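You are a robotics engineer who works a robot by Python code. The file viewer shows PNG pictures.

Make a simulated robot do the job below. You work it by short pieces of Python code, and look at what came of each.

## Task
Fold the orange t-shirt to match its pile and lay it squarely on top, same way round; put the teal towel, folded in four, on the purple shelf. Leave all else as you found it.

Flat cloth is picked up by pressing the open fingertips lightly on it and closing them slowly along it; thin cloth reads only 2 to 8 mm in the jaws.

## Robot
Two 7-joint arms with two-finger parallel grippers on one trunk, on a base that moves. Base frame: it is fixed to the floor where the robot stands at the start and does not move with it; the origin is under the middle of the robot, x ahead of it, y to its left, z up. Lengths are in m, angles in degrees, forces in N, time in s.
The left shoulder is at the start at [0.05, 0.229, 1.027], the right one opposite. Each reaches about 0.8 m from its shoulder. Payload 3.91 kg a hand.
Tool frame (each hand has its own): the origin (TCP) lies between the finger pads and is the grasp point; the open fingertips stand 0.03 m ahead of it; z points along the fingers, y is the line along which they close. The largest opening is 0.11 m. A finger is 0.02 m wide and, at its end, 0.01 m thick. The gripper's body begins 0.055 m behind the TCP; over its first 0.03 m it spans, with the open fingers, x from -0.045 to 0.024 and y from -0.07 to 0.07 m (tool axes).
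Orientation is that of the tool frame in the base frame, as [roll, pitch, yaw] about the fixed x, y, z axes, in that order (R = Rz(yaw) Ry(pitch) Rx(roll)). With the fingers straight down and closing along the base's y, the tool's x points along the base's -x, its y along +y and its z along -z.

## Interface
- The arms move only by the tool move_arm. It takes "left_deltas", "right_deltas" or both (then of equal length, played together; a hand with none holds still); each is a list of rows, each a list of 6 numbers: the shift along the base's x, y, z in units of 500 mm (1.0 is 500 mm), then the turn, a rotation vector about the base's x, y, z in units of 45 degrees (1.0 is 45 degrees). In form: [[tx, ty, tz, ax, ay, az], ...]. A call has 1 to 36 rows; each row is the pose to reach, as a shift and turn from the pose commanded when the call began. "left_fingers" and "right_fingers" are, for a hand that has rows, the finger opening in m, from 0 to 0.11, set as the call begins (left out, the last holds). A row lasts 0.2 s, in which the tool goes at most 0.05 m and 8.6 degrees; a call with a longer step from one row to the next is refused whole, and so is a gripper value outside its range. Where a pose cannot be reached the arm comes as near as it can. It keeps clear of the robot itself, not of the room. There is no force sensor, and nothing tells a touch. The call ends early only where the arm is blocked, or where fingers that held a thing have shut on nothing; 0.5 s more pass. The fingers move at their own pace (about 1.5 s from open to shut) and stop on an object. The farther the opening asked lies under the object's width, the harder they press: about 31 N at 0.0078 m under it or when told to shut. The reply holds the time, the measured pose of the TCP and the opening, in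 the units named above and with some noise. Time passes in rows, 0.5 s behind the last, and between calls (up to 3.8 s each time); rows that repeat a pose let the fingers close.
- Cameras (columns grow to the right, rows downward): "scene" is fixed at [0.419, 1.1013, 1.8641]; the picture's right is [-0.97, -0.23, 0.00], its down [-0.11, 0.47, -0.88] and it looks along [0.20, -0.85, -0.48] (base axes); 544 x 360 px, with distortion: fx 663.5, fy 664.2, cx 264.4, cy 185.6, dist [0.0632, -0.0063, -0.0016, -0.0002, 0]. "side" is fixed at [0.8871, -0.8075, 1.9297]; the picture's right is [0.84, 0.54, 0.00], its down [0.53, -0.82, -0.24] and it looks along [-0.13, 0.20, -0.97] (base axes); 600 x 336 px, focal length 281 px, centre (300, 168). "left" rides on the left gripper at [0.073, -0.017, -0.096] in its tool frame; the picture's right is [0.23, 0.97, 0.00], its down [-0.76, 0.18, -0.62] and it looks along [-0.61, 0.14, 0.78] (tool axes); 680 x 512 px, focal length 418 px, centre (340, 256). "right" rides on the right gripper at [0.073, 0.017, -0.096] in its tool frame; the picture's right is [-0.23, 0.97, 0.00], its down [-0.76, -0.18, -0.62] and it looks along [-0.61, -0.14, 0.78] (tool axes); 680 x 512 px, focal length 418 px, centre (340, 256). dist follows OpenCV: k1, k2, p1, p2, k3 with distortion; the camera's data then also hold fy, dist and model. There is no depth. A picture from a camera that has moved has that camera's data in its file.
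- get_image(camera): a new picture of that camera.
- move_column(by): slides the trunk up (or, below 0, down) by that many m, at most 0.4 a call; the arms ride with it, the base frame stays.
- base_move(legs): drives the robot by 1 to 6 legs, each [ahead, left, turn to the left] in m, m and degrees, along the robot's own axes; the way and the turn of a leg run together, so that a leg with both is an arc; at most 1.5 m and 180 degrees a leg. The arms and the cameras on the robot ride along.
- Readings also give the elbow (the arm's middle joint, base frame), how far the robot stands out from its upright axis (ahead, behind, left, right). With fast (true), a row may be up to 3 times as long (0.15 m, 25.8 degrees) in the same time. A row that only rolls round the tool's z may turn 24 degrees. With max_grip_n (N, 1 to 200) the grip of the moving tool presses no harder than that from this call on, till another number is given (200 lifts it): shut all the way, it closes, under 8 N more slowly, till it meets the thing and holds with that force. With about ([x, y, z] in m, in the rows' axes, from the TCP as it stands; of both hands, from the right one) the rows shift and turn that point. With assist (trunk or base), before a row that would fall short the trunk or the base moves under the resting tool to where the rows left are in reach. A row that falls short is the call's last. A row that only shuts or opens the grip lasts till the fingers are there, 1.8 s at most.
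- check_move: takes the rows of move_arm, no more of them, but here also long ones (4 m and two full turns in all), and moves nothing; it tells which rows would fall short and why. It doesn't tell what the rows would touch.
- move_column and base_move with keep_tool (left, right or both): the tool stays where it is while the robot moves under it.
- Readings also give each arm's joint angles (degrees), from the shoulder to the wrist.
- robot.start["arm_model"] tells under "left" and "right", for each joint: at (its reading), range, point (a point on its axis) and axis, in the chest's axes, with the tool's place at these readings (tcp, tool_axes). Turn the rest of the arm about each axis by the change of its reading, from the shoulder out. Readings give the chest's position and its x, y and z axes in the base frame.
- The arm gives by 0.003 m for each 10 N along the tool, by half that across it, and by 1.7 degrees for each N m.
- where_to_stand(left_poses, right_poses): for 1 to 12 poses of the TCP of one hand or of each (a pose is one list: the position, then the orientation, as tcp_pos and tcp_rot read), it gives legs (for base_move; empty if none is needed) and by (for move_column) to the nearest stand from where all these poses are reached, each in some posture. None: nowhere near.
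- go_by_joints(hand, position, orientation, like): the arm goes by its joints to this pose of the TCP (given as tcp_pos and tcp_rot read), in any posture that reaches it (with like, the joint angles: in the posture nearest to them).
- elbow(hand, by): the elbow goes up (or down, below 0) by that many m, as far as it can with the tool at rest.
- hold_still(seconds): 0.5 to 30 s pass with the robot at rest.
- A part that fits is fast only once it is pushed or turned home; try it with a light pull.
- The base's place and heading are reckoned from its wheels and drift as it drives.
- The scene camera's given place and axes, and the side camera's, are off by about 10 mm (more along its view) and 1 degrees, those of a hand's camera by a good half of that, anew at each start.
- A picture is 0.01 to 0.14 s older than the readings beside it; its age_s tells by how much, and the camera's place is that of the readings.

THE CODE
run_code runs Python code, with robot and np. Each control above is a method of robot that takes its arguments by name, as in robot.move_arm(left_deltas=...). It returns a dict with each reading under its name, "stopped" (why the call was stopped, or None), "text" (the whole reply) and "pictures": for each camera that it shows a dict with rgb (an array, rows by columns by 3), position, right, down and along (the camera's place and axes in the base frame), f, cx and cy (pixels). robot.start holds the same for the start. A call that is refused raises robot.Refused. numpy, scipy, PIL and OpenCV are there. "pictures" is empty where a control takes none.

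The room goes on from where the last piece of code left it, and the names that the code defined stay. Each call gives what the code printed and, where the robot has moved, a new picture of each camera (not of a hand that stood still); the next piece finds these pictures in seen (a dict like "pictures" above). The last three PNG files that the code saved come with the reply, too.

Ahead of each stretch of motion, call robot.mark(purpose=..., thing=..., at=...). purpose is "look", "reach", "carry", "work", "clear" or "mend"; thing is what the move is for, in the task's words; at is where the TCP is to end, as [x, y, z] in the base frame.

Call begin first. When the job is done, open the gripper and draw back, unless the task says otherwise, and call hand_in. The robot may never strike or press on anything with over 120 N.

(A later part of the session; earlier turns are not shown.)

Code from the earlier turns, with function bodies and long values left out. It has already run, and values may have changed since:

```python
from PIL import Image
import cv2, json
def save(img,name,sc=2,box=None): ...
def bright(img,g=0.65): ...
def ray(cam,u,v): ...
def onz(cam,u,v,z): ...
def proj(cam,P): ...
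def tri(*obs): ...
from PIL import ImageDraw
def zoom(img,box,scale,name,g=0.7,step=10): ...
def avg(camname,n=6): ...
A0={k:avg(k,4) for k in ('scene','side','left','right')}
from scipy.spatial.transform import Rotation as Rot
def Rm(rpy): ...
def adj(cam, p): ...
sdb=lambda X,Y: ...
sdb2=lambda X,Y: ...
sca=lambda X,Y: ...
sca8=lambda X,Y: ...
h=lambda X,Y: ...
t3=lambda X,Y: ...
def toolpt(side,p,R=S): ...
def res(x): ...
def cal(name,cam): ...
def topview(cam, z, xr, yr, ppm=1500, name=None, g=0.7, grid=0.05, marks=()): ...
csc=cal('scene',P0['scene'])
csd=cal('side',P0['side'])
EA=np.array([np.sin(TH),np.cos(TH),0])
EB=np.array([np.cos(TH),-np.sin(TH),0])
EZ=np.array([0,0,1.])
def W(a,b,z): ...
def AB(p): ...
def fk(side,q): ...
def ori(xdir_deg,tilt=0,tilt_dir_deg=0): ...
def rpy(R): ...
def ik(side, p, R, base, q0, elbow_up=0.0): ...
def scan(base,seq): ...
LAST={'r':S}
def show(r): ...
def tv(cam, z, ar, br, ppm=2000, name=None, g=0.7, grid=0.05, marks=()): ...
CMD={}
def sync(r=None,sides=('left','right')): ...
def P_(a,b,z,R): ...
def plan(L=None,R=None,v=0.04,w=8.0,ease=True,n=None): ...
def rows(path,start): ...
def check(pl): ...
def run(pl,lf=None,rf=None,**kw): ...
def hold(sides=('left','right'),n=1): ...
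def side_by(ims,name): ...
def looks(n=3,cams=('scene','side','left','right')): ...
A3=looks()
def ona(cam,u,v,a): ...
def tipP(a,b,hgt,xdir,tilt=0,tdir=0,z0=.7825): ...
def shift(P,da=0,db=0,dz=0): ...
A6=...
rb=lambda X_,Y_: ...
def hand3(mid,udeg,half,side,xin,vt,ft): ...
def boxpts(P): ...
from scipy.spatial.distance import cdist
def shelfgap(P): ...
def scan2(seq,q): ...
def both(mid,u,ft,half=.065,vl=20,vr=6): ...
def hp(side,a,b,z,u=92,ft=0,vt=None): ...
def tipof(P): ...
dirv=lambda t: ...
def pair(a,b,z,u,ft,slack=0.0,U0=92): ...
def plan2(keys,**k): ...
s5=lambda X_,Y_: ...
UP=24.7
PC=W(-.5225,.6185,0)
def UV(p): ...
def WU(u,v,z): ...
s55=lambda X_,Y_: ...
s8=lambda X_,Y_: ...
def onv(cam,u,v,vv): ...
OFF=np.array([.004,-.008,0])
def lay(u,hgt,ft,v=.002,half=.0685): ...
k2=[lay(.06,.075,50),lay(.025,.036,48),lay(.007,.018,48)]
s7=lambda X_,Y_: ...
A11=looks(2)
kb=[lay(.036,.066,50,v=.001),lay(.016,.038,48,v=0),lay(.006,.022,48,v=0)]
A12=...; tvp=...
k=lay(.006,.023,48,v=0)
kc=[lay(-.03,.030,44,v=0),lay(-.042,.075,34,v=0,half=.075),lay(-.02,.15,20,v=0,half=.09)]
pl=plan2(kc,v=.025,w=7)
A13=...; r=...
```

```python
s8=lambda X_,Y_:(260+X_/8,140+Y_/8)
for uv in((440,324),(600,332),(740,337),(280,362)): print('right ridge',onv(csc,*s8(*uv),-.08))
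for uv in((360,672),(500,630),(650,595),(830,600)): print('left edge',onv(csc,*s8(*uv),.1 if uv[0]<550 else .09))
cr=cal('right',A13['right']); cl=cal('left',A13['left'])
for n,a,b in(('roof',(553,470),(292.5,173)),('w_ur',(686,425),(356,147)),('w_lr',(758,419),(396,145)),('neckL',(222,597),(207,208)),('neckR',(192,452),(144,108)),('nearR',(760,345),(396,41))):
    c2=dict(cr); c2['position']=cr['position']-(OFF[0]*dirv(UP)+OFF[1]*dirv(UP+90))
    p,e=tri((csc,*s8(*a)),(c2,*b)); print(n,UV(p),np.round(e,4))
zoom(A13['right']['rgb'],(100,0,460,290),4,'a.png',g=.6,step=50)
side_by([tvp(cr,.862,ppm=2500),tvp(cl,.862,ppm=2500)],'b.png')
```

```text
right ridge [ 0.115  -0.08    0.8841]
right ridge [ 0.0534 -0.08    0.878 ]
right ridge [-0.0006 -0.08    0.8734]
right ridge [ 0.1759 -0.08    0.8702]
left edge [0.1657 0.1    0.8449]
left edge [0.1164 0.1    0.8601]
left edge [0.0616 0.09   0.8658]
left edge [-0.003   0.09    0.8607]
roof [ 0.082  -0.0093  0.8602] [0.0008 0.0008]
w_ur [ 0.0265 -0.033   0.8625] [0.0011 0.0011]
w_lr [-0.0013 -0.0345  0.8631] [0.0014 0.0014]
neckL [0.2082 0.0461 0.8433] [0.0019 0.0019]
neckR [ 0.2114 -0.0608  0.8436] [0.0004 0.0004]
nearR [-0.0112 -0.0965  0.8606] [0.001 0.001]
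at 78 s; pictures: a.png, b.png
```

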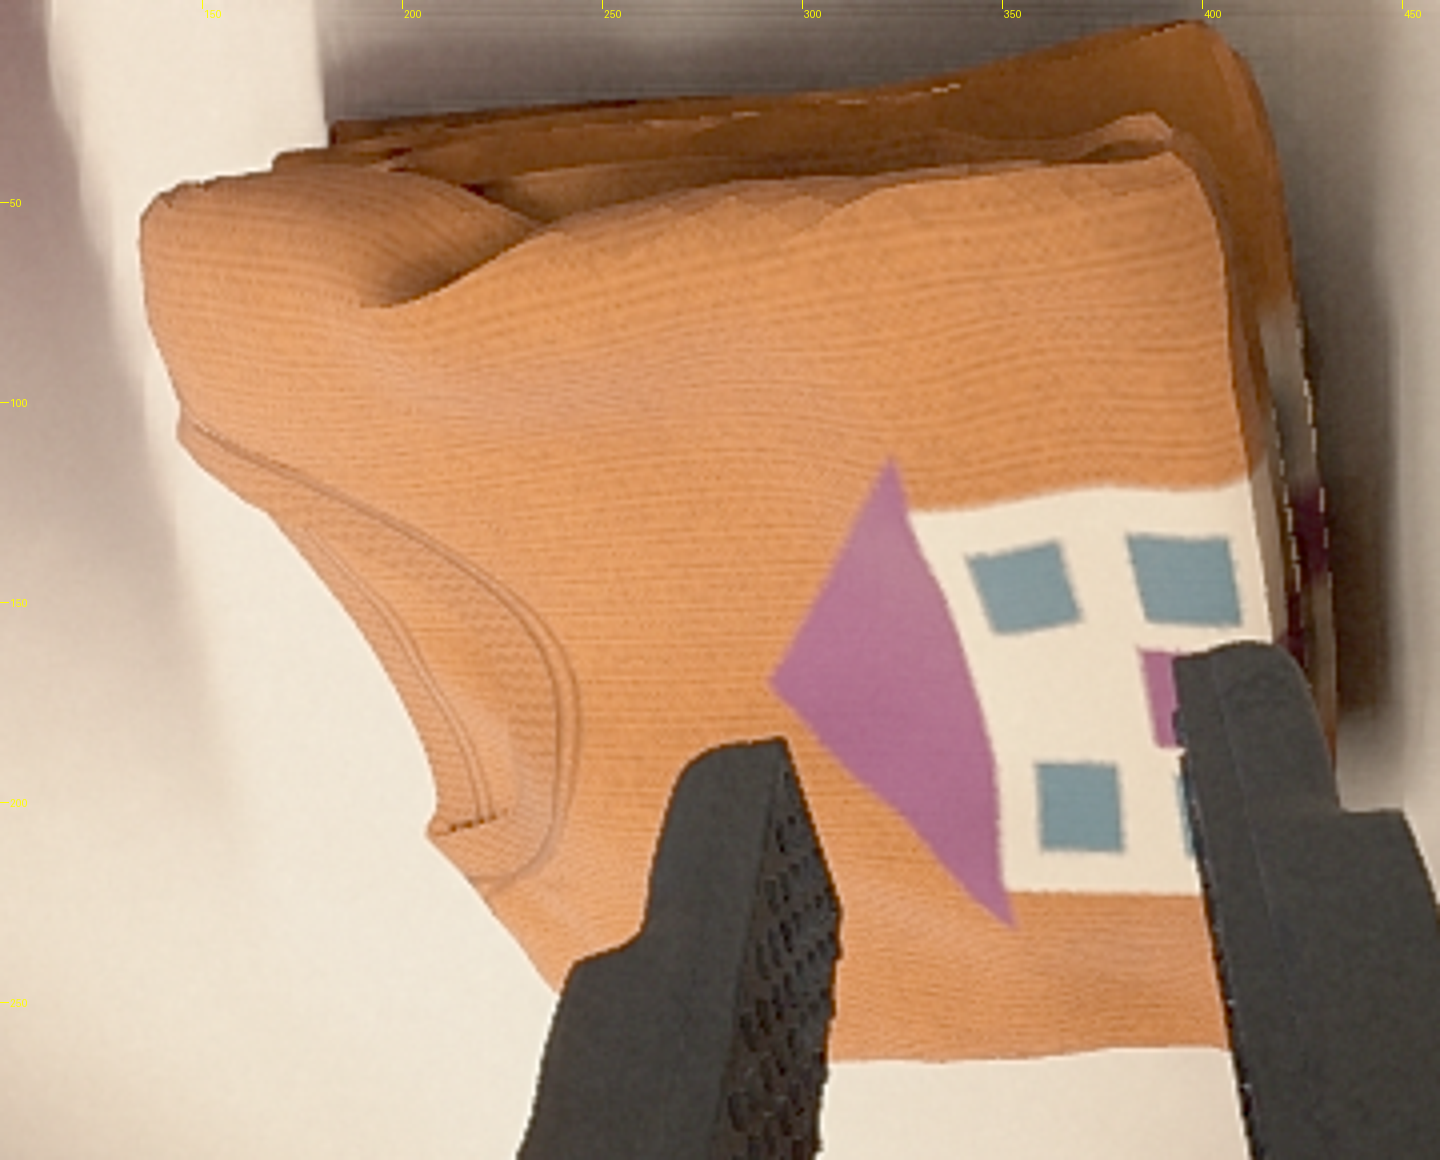

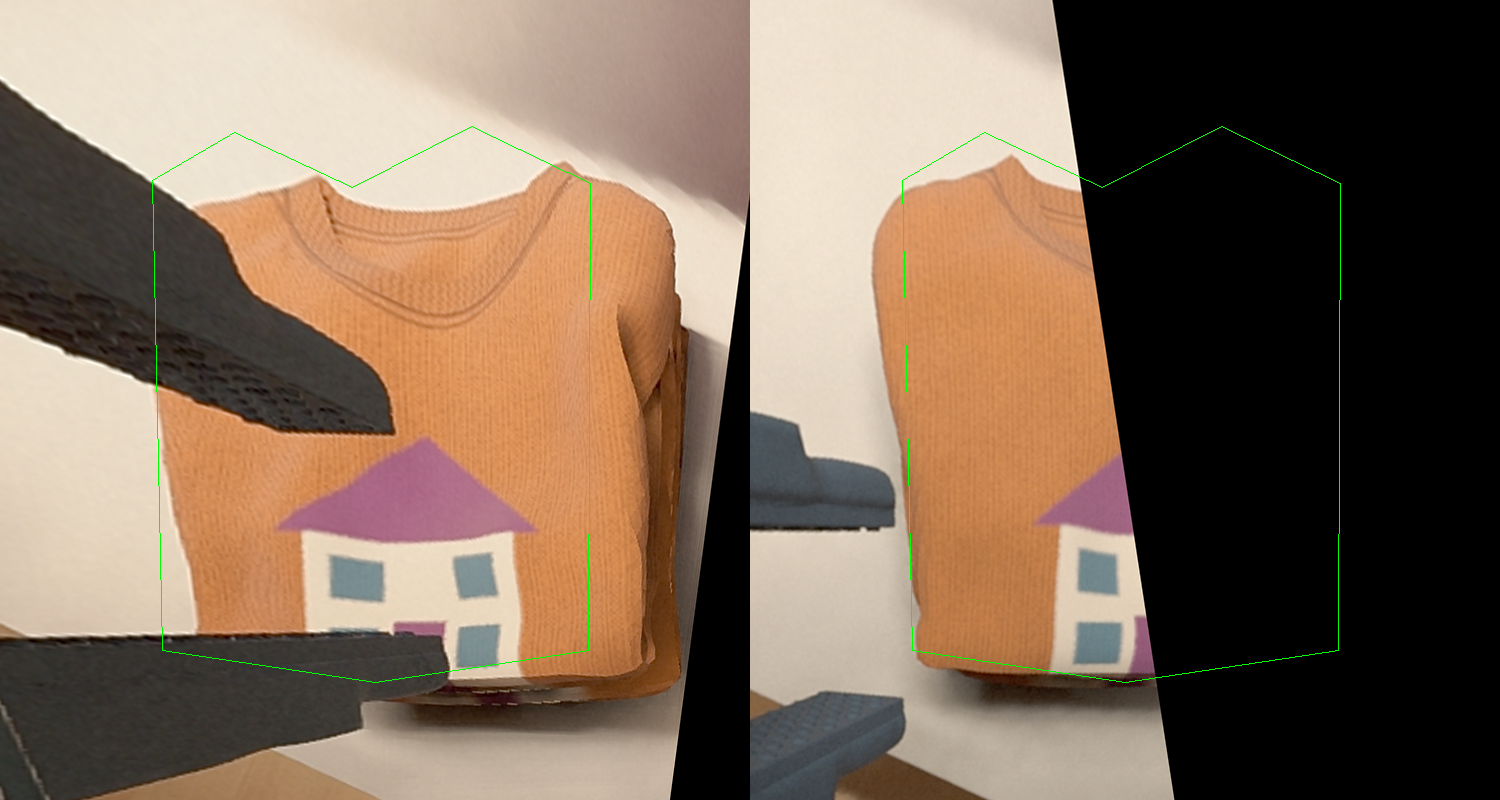

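```python
def aim(head,pitch,roll=0):
    z=np.cos(np.radians(pitch))*dirv(head)-np.sin(np.radians(pitch))*EZ
    x=dirv(head-90); R=np.stack([x,np.cross(z,x),z],1)
    return R@Rot.from_rotvec([0,0,np.radians(roll)]).as_matrix()
tgt=(W(-.12,.46,1.33),aim(62,18))
pl=plan([tgt],None,v=.04); r=check(pl)
if 'every row' in r['text']:
    robot.mark(purpose='look',thing='teal towel',at=tgt[0].tolist())
    r=run(pl,.11)
    c=avg('left',5); V1=c
    Image.fromarray(bright(c['rgb'],.55)).rotate(-90,expand=True).resize((1024,1360),Image.BICUBIC).save('a.png')
```

```text
14 rows: left hand would fall short: row 13, 14 (row 13: joint 1, 6 at its end (1 is at the shoulder); short by 0.025 m and 4.0 degrees; another posture of the arm reaches the last pose; with assist the robot looks for a place from which the rows are in reach)
at 78 s; pictures: scene, side
```

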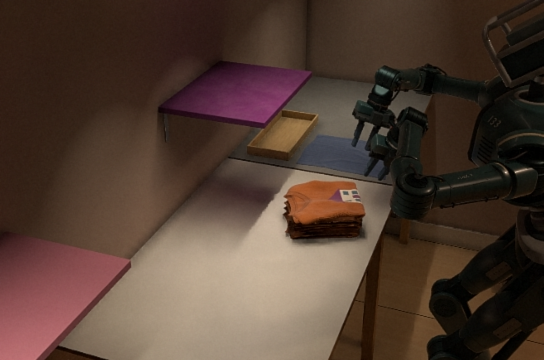

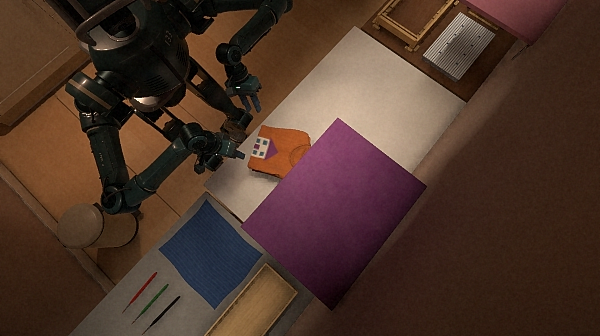

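```python
tgt=(W(.10,.58,1.28),aim(62,18))
pl=plan([tgt],None,v=.045); r=check(pl)
if 'every row' in r['text']:
    robot.mark(purpose='look',thing='teal towel',at=tgt[0].tolist())
    r=run(pl,.11)
    c=avg('left',5); V1=c
    Image.fromarray(bright(c['rgb'],.55)).rotate(-90,expand=True).resize((1024,1360),Image.BICUBIC).save('a.png')
```

```text
16 rows: every row is in reach
t 82.1 stopped None base [0.0886, -0.5919, -1.0] chest [0.0869, -0.588, 1.1261]
  left ab [0.1003 0.5802 1.2807] rot [-108.2, 0.0, -36.1] w 0.11 q [112.9, 73.9, -78.1, 88.7, -148.6, 86.3, -37.6] el [-0.03  0.25  1.17]
  right ab [-0.6261  0.6366  1.014 ] rot [-159.6, 5.7, -71.1] w 0.0325 q [82.0, 41.0, -67.9, 114.2, -101.3, 90.7, 141.3] el [-0.95  0.51  1.1 ]
  err left [0.2 0.2 0.7] mm 0.2 deg
at 82 s; pictures: scene, left, side, a.png
```

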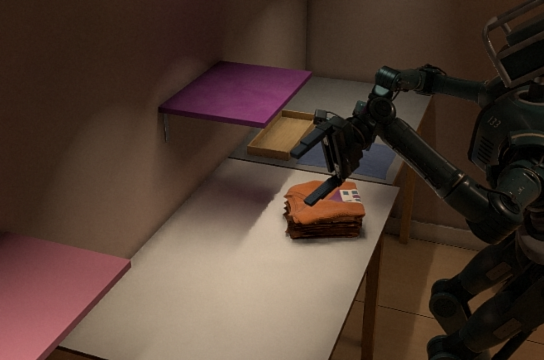

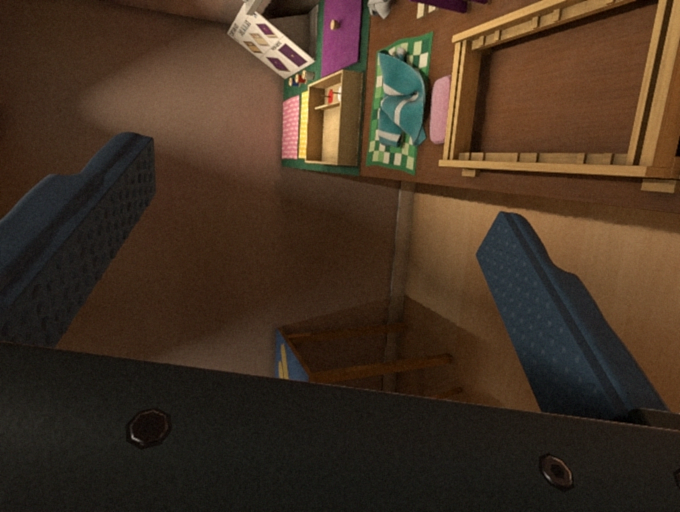

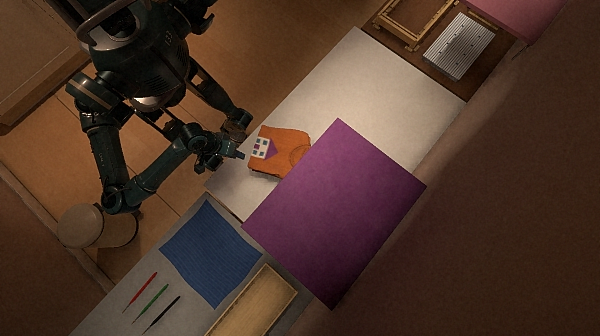

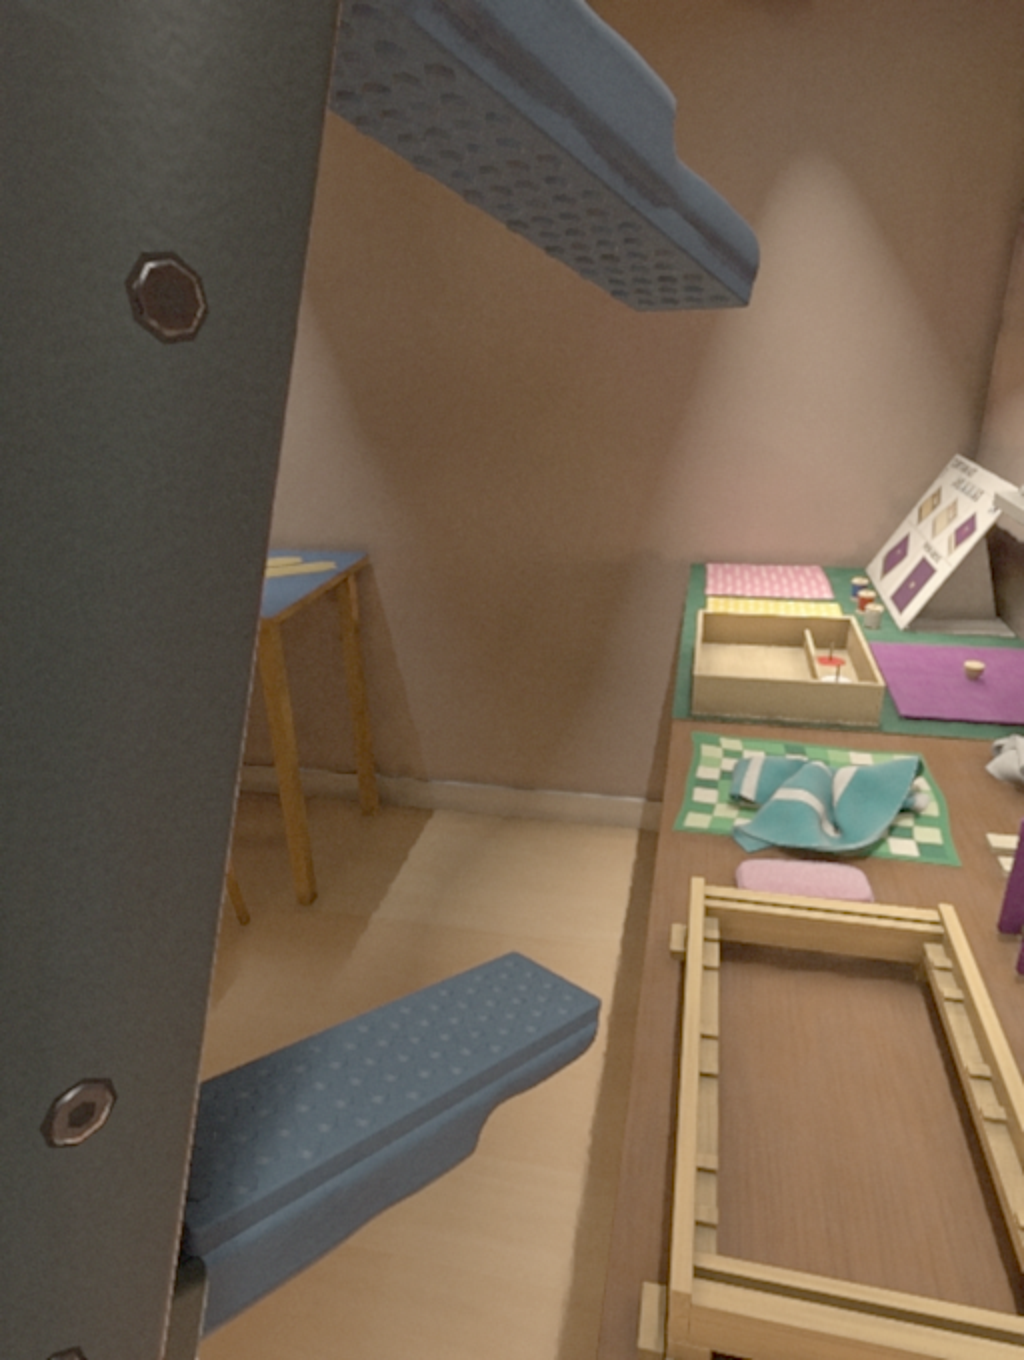

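```python
im=Image.fromarray(bright(V1['rgb'],.6)).crop((330,0,500,200)).rotate(-90,expand=True).resize((1400,1190),Image.BICUBIC); im.save('a.png')
cv1=cal('left',V1)
p,e=tri((csd,*sdb2(388,156)),(cal('left',A3['left']),533,265)); print('brown corner?',AB(p),e)
p,e=tri((csd,*sdb2(388,156)),(cal('left',A0['left']),452.5,236)); print('brown corner',AB(p),e)
# brown table's front edge is in line with b of the corner
for uv in((365,177),(500,193),(680,212)):
    o,d=ray(cv1,*uv); 
    for z in(.74,.76): print(uv,z,AB(onz(cv1,*uv,z)))
tv(cv1,.76,(.2,1.95),(.1,1.1),900,'b.png',g=.6,grid=.1)
```

```text
brown corner? [0.2563 0.5551 0.7563] [0.0012342657665718037, 0.0012342657665719264]
brown corner [0.2414 0.5629 0.7787] [0.00120634091900518, 0.0012063409190050845]
(365, 177) 0.74 [1.1951 0.5706 0.74  ]
(365, 177) 0.76 [1.154  0.5718 0.76  ]
(500, 193) 0.74 [0.614  0.5702 0.74  ]
(500, 193) 0.76 [0.5928 0.5714 0.76  ]
(680, 212) 0.74 [0.3111 0.5728 0.74  ]
(680, 212) 0.76 [0.3004 0.5738 0.76  ]
at 82 s; pictures: a.png, b.png
```

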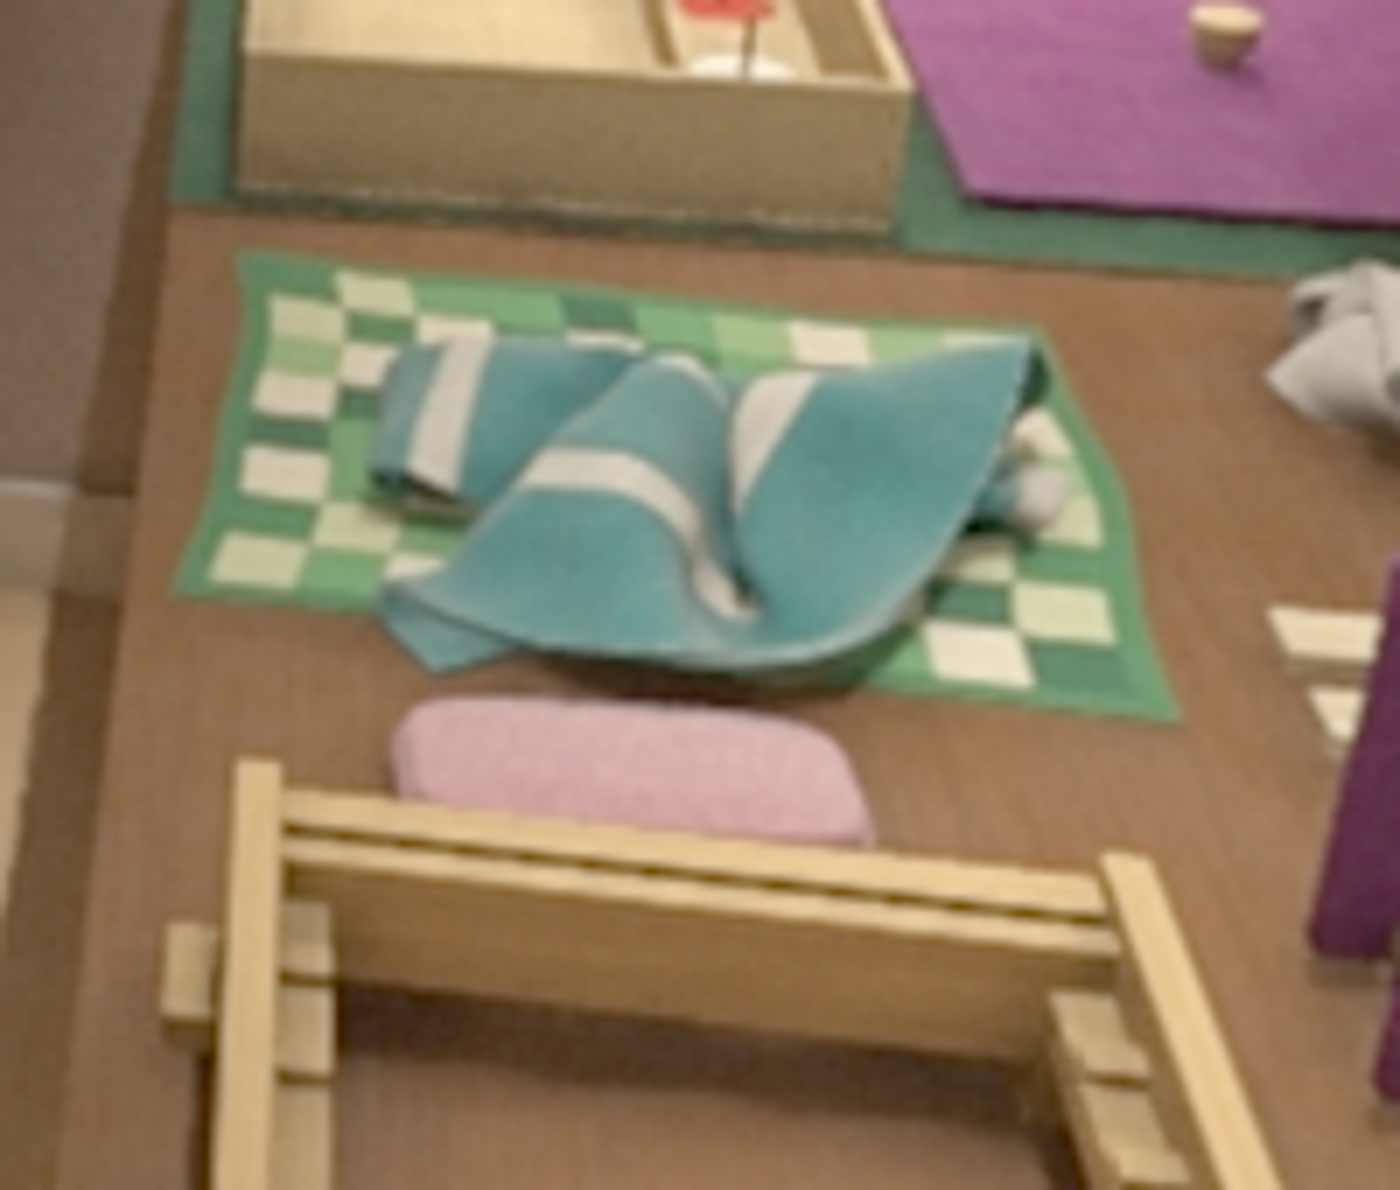

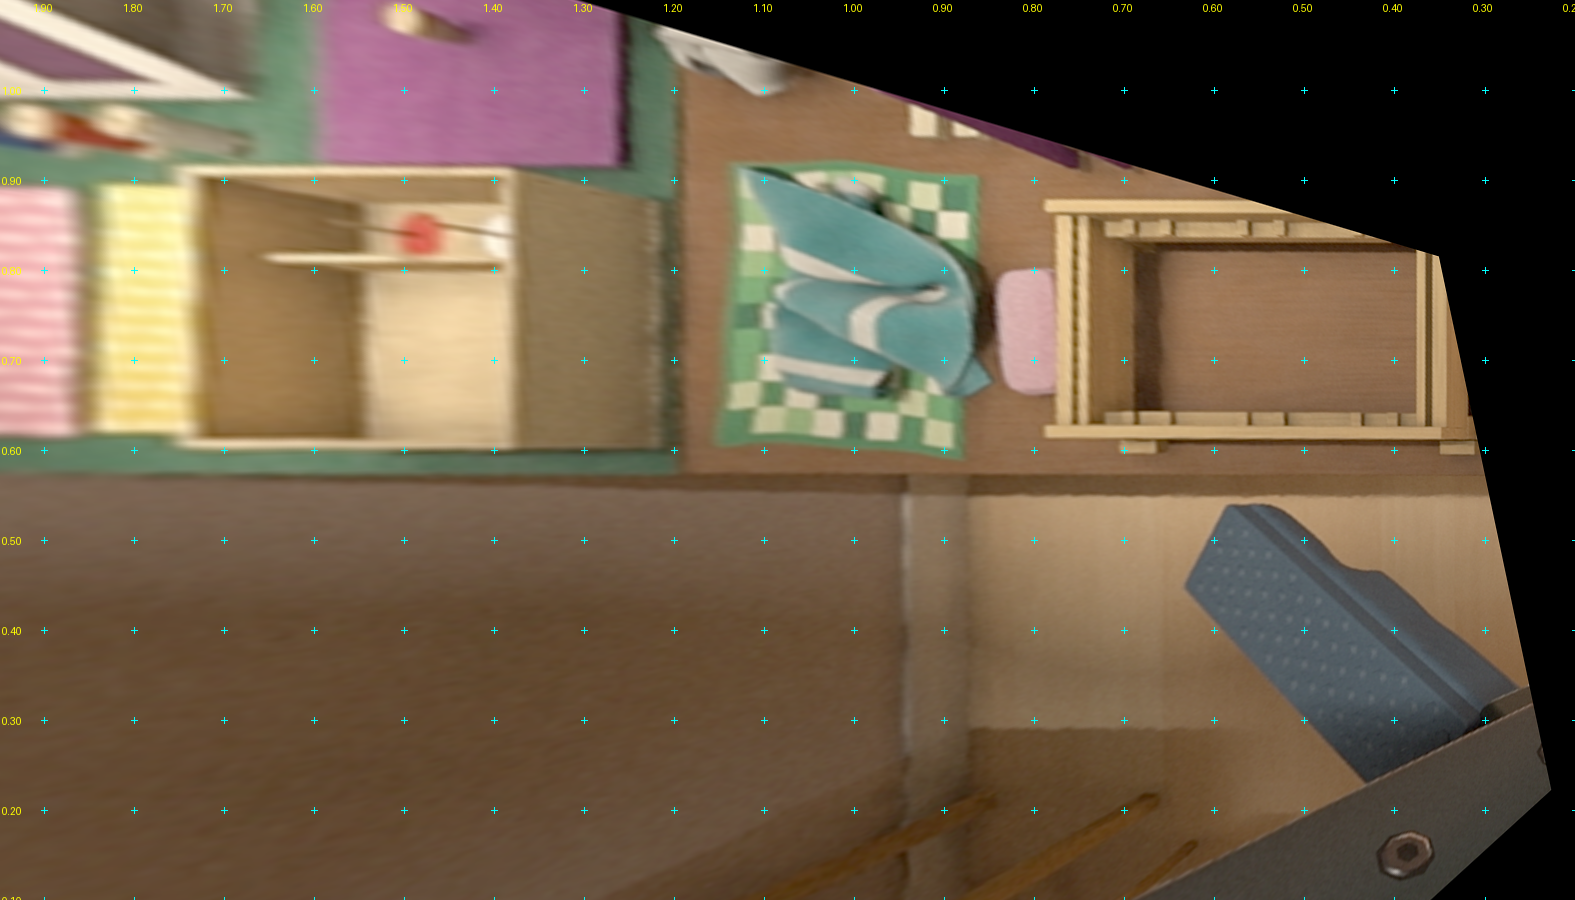

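```python
for n,uv in(('blue leg near',(451,358)),('blue leg far',(406,326)),('stool?',(461,390)),('wall foot',(414,183)),('wall foot2',(405,295))): print(n,AB(onz(cv1,*uv,0)))
c6=cal('left',A6['left'])
for n,uv in(('stool1',(441,305)),('stool2',(482,303)),('stool3',(424,337)),('leg',(540,293)),('leg2',(641,107)),('leg3',(635,290))): print(n,AB(onz(c6,*uv,0)))
c0=cal('left',A0['left'])
for n,uv in(('white leg',(350,26)),('brown leg',(395,61)),('leg3',(637,170))): print(n,AB(onz(c0,*uv,0)))
print('knee L',tri((csc,446,303),(csd,180+515/8,70+380/8)))
p=tri((csc,446,303),(csd,180+515/8,70+380/8))[0]; print(AB(p),AB([.0869,-.588,0]))
print('blue top corner',ona(cv1,277,328,2.2),AB(onz(cv1,311,378,.75)),AB(onz(cv1,277,328,.75)))
```

```text
blue leg near [ 1.5732 -0.318   0.    ]
blue leg far [ 2.0091 -0.3174  0.    ]
stool? [ 1.4709 -0.4395  0.    ]
wall foot [2.0742 0.5263 0.    ]
wall foot2 [ 2.0532 -0.1366  0.    ]
stool1 [ 1.2262 -0.4344  0.    ]
stool2 [ 1.2274 -0.6582  0.    ]
stool3 [ 1.4459 -0.4371  0.    ]
leg [ 1.1777 -0.9754  0.    ]
leg2 [ 0.2829 -0.8119  0.    ]
leg3 [ 1.1879 -1.6574  0.    ]
white leg [0.1629 0.5636 0.    ]
brown leg [0.2913 0.5931 0.    ]
leg3 [1.0524 0.6019 0.    ]
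knee L (array([ 0.2839, -0.4732,  0.6101]), [0.030589599867672585, 0.030589599867672734])
[-0.4284  0.3478  0.6101] [-0.5699  0.169   0.    ]
blue top corner [ 2.2    -0.3328  0.7413] [ 1.5662 -0.3109  0.75  ] [ 2.167  -0.3188  0.75  ]
at 82 s; pictures: none, as the robot has not moved
```

```python
def onb(cam,u,v,b):
    o,d=ray(cam,u,v); t=(b-o@EB)/(d@EB); return AB(o+t*d)
c=cal('right',A12['right'])
zoom(A12['right']['rgb'],(60,260,280,400),6,'a.png',g=.5,step=20)
for uv in((135,315),(166,342),(177,352),(100,340),(135,362)): print(uv,onb(c,*uv,1.15))
zoom(V1['rgb'],(180,0,340,90),8,'b.png',g=.5,step=20)
print(proj(cv1,[W(a,.84,1.12) for a in(.5,.6,.7,.8,1.0,1.2,1.5)]))
```

```text
(135, 315) [0.308  1.15   0.9915]
(166, 342) [0.5584 1.15   0.9874]
(177, 352) [0.6785 1.15   0.9865]
(100, 340) [0.3065 1.15   1.084 ]
(135, 362) [0.5354 1.15   1.0822]
[[347.8937 -47.1476]
 [318.4956 -15.3974]
 [297.1365   7.6707]
 [280.9155  25.1895]
 [257.9099  50.0358]
 [242.3773  66.8111]
 [226.6855  83.7584]]
at 82 s; pictures: a.png, b.png
```

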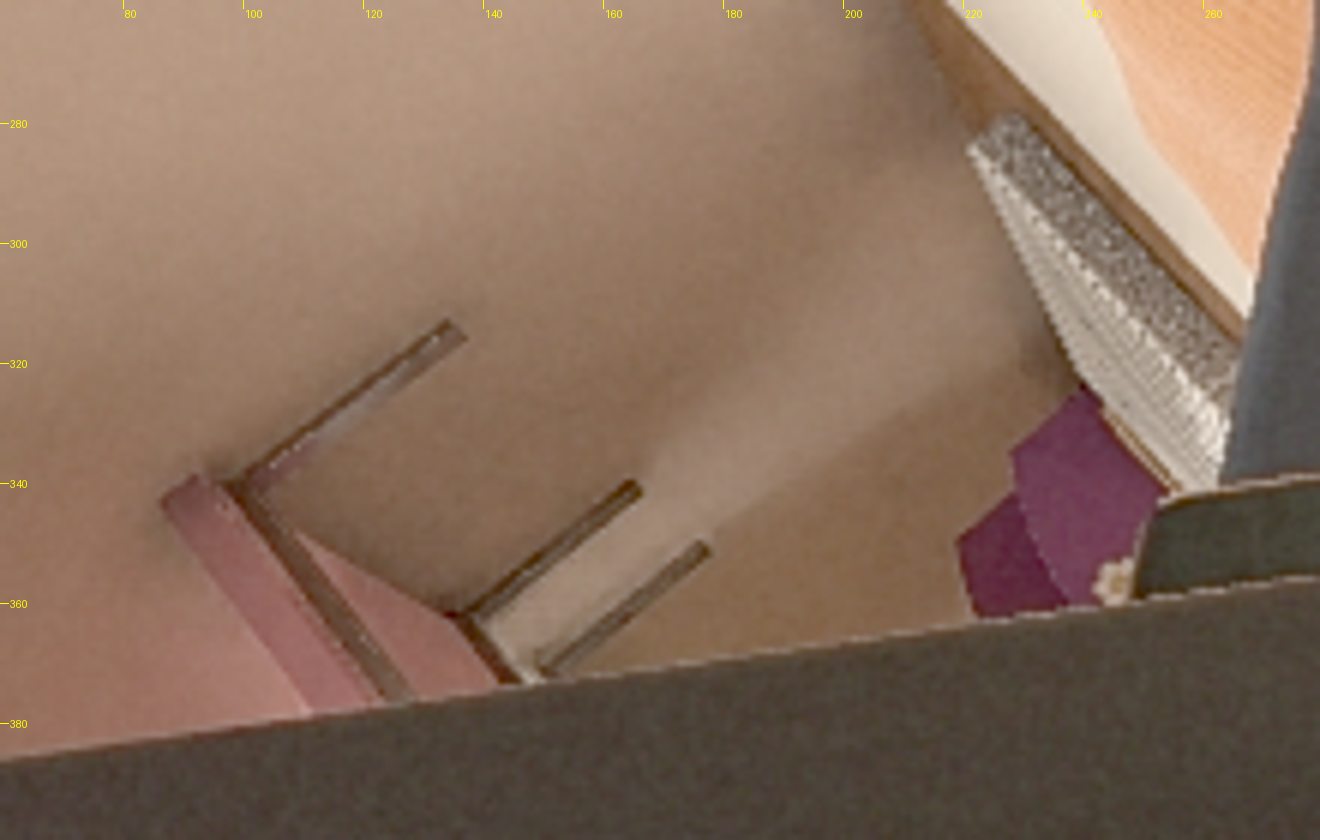

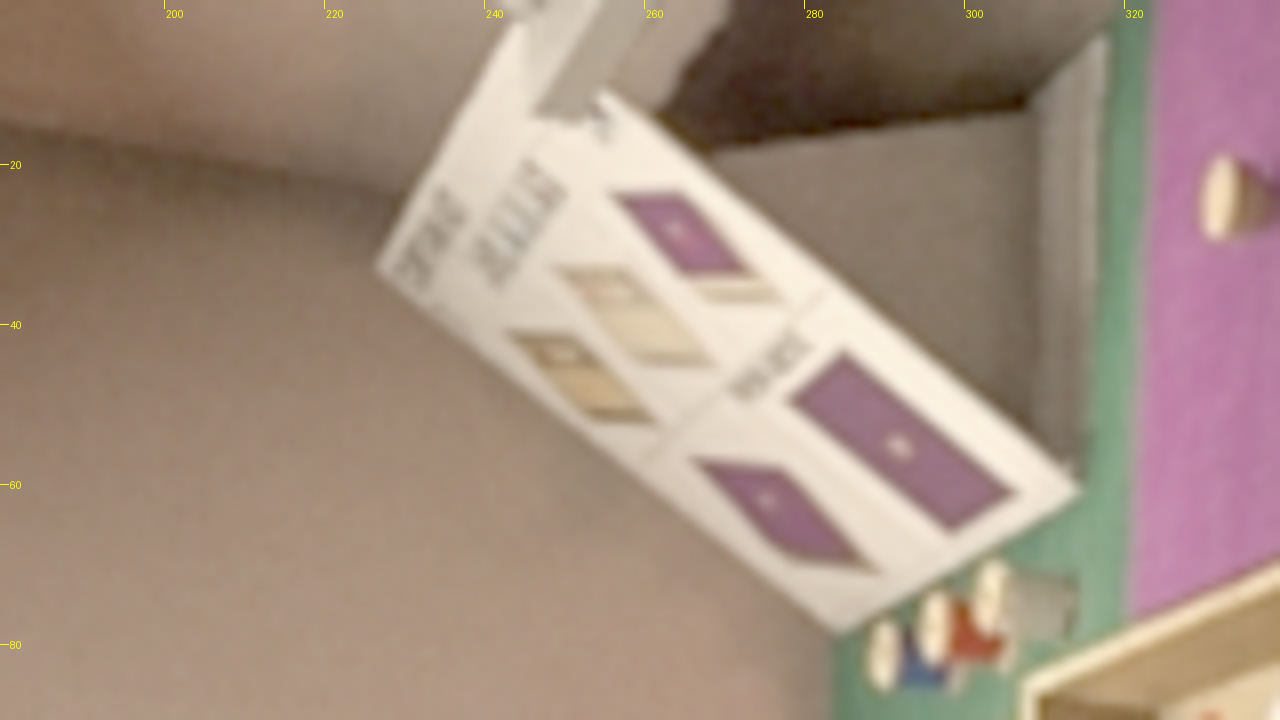

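```python
for a,b in(((443,302),(213,160)),((443,345),(245,117))):
    p,e=tri((csc,*a),(csd,*b)); print(AB(p),e, p-[.0869,-.588,0])
for z in(1.10,1.12,1.15): print(AB(onz(cv1,247,14,z)))
```

```text
[-0.6825  0.3402  0.4315] [0.00031104462713908097, 0.0003110446271390662] [ 0.1536 -0.1357  0.4315]
[-0.3966  0.3176  0.4949] [0.009017348689360964, 0.00901734868936106] [0.1715 0.1505 0.4949]
[1.2543 0.9854 1.1   ]
[1.1409 0.951  1.12  ]
[0.9708 0.8993 1.15  ]
at 82 s; pictures: none, as the robot has not moved
```

```python
tgt=P_(-.35,.66,1.07,ori(-90))
pl=plan([tgt],None,v=.048); r=check(pl); print(min(shelfgap(x) for x in pl['left']),cdist(boxpts(tgt),boxpts(CMD['right'])).min())
def drive(da,db,turn=0,**k):
    hd=np.radians(LAST['r']['robot x, y, heading'][2]); d=da*EA+db*EB
    leg=[float(d[0]*np.cos(hd)+d[1]*np.sin(hd)),float(-d[0]*np.sin(hd)+d[1]*np.cos(hd)),turn]
    r=show(robot.base_move(legs=[leg],**k)); sync(); print('robot at',AB(r['chest position'])); return r
if 'every row' in r['text']:
    robot.mark(purpose='reach',thing='teal towel',at=W(.88,.73,1.07).tolist())
    r=run(pl)
    r=drive(1.23,.07)
    V2=avg('left',5); V2r=avg('right',3)
    tv(cal('left',V2),.78,(.72,1.3),(.52,1.05),2400,'a.png',g=.6)
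```

```text
14 rows: every row is in reach
0.10999999999999988 0.13720542434534386
t 85.5 stopped None base [0.0886, -0.5919, -1.0] chest [0.0869, -0.588, 1.1263]
  left ab [-0.3505  0.6604  1.07  ] rot [180.0, 0.0, -97.8] w 0.11 q [102.0, 31.3, -83.7, 81.3, -81.5, 103.7, -45.2] el [-0.16  0.44  1.19]
  right ab [-0.626   0.6366  1.0141] rot [-159.6, 5.7, -71.1] w 0.0325 q [82.0, 41.0, -67.9, 114.2, -101.3, 90.6, 141.3] el [-0.95  0.51  1.1 ]
  err left [ 0.3 -0.6  0. ] mm 0.3 deg
t 96.0 stopped None base [0.3123, 0.6107, 1.3] chest [0.3151, 0.6124, 1.1264]
  left ab [0.8896 0.7073 1.0699] rot [-179.9, 0.0, -95.5] w 0.11 q [102.0, 31.3, -83.7, 81.5, -81.5, 103.7, -45.0] el [1.07 0.48 1.19]
  right ab [0.6135 0.6952 1.0139] rot [-159.6, 5.7, -68.8] w 0.0325 q [82.0, 41.0, -68.0, 114.2, -101.3, 90.7, 141.3] el [0.29 0.58 1.1 ]
robot at [0.6507 0.2256 1.1264]
at 96 s; pictures: scene, right, left, side, a.png
```

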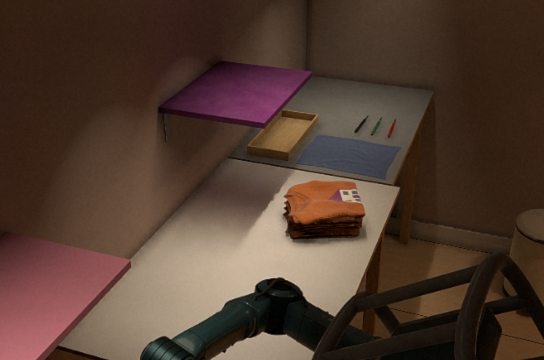

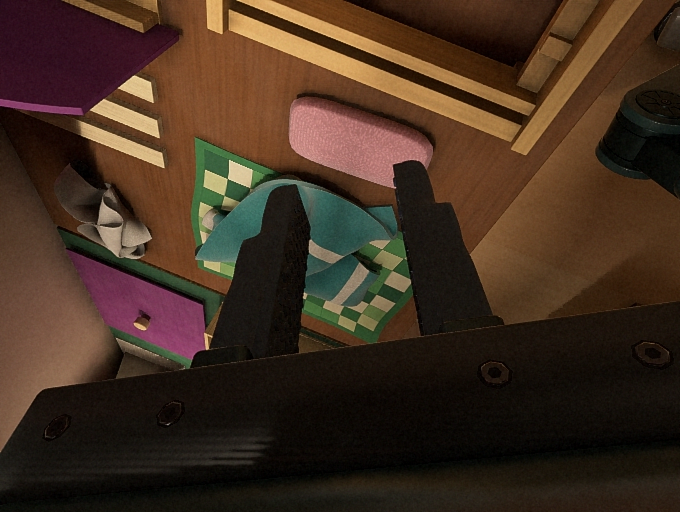

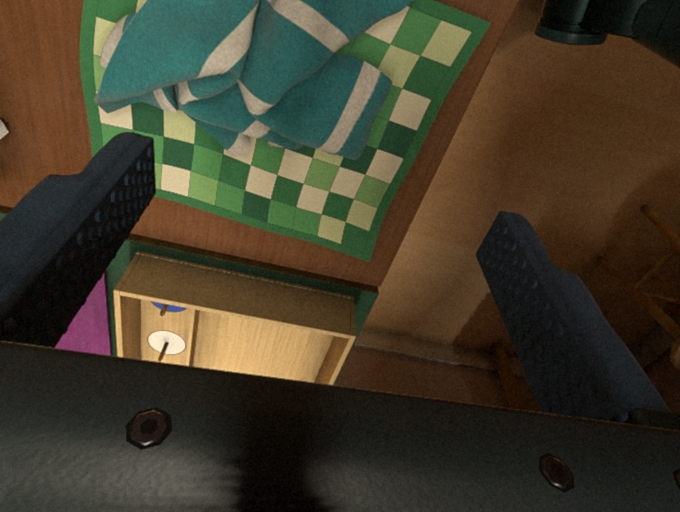

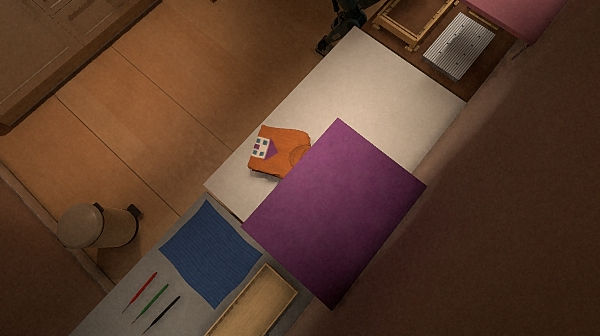

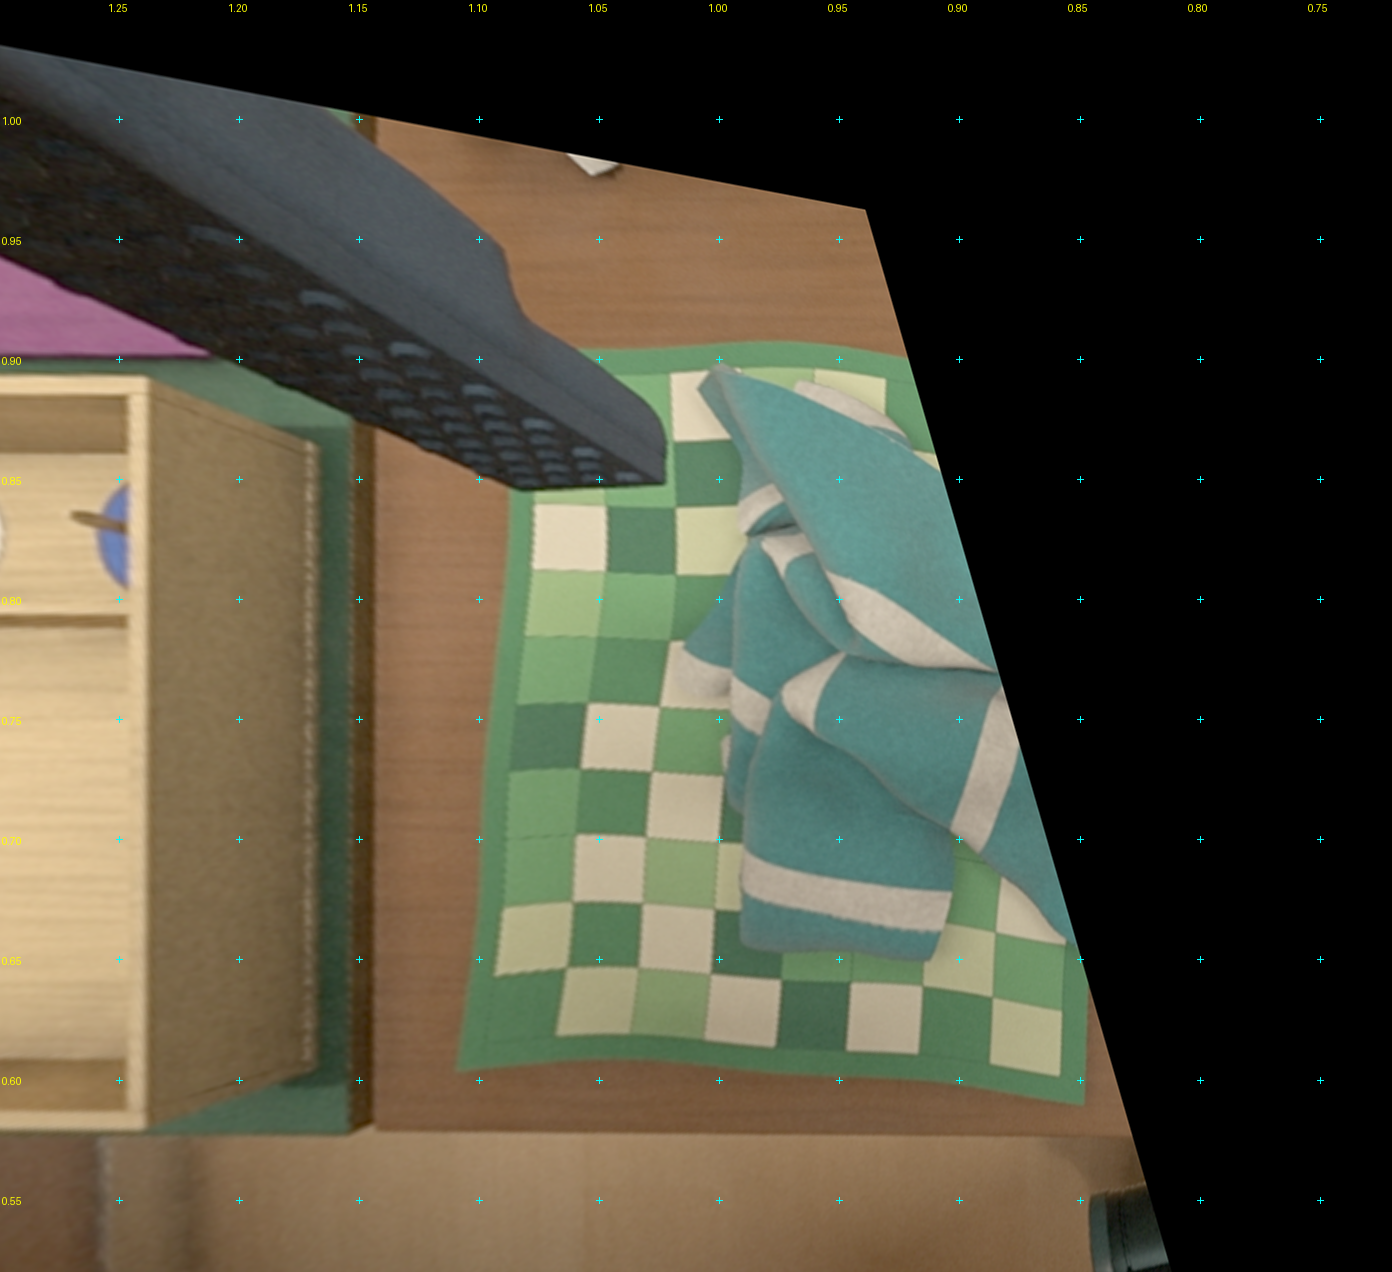

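```python
V2=avg('left',8); V2r=avg('right',8); RV2=LAST['r']
zoom(V2r['rgb'],(170,120,450,350),5.5,'a.png',g=.5,step=20)
zoom(V2['rgb'],(70,0,500,270),3.7,'b.png',g=.55,step=20)
```

```text
at 96 s; pictures: a.png, b.png
```

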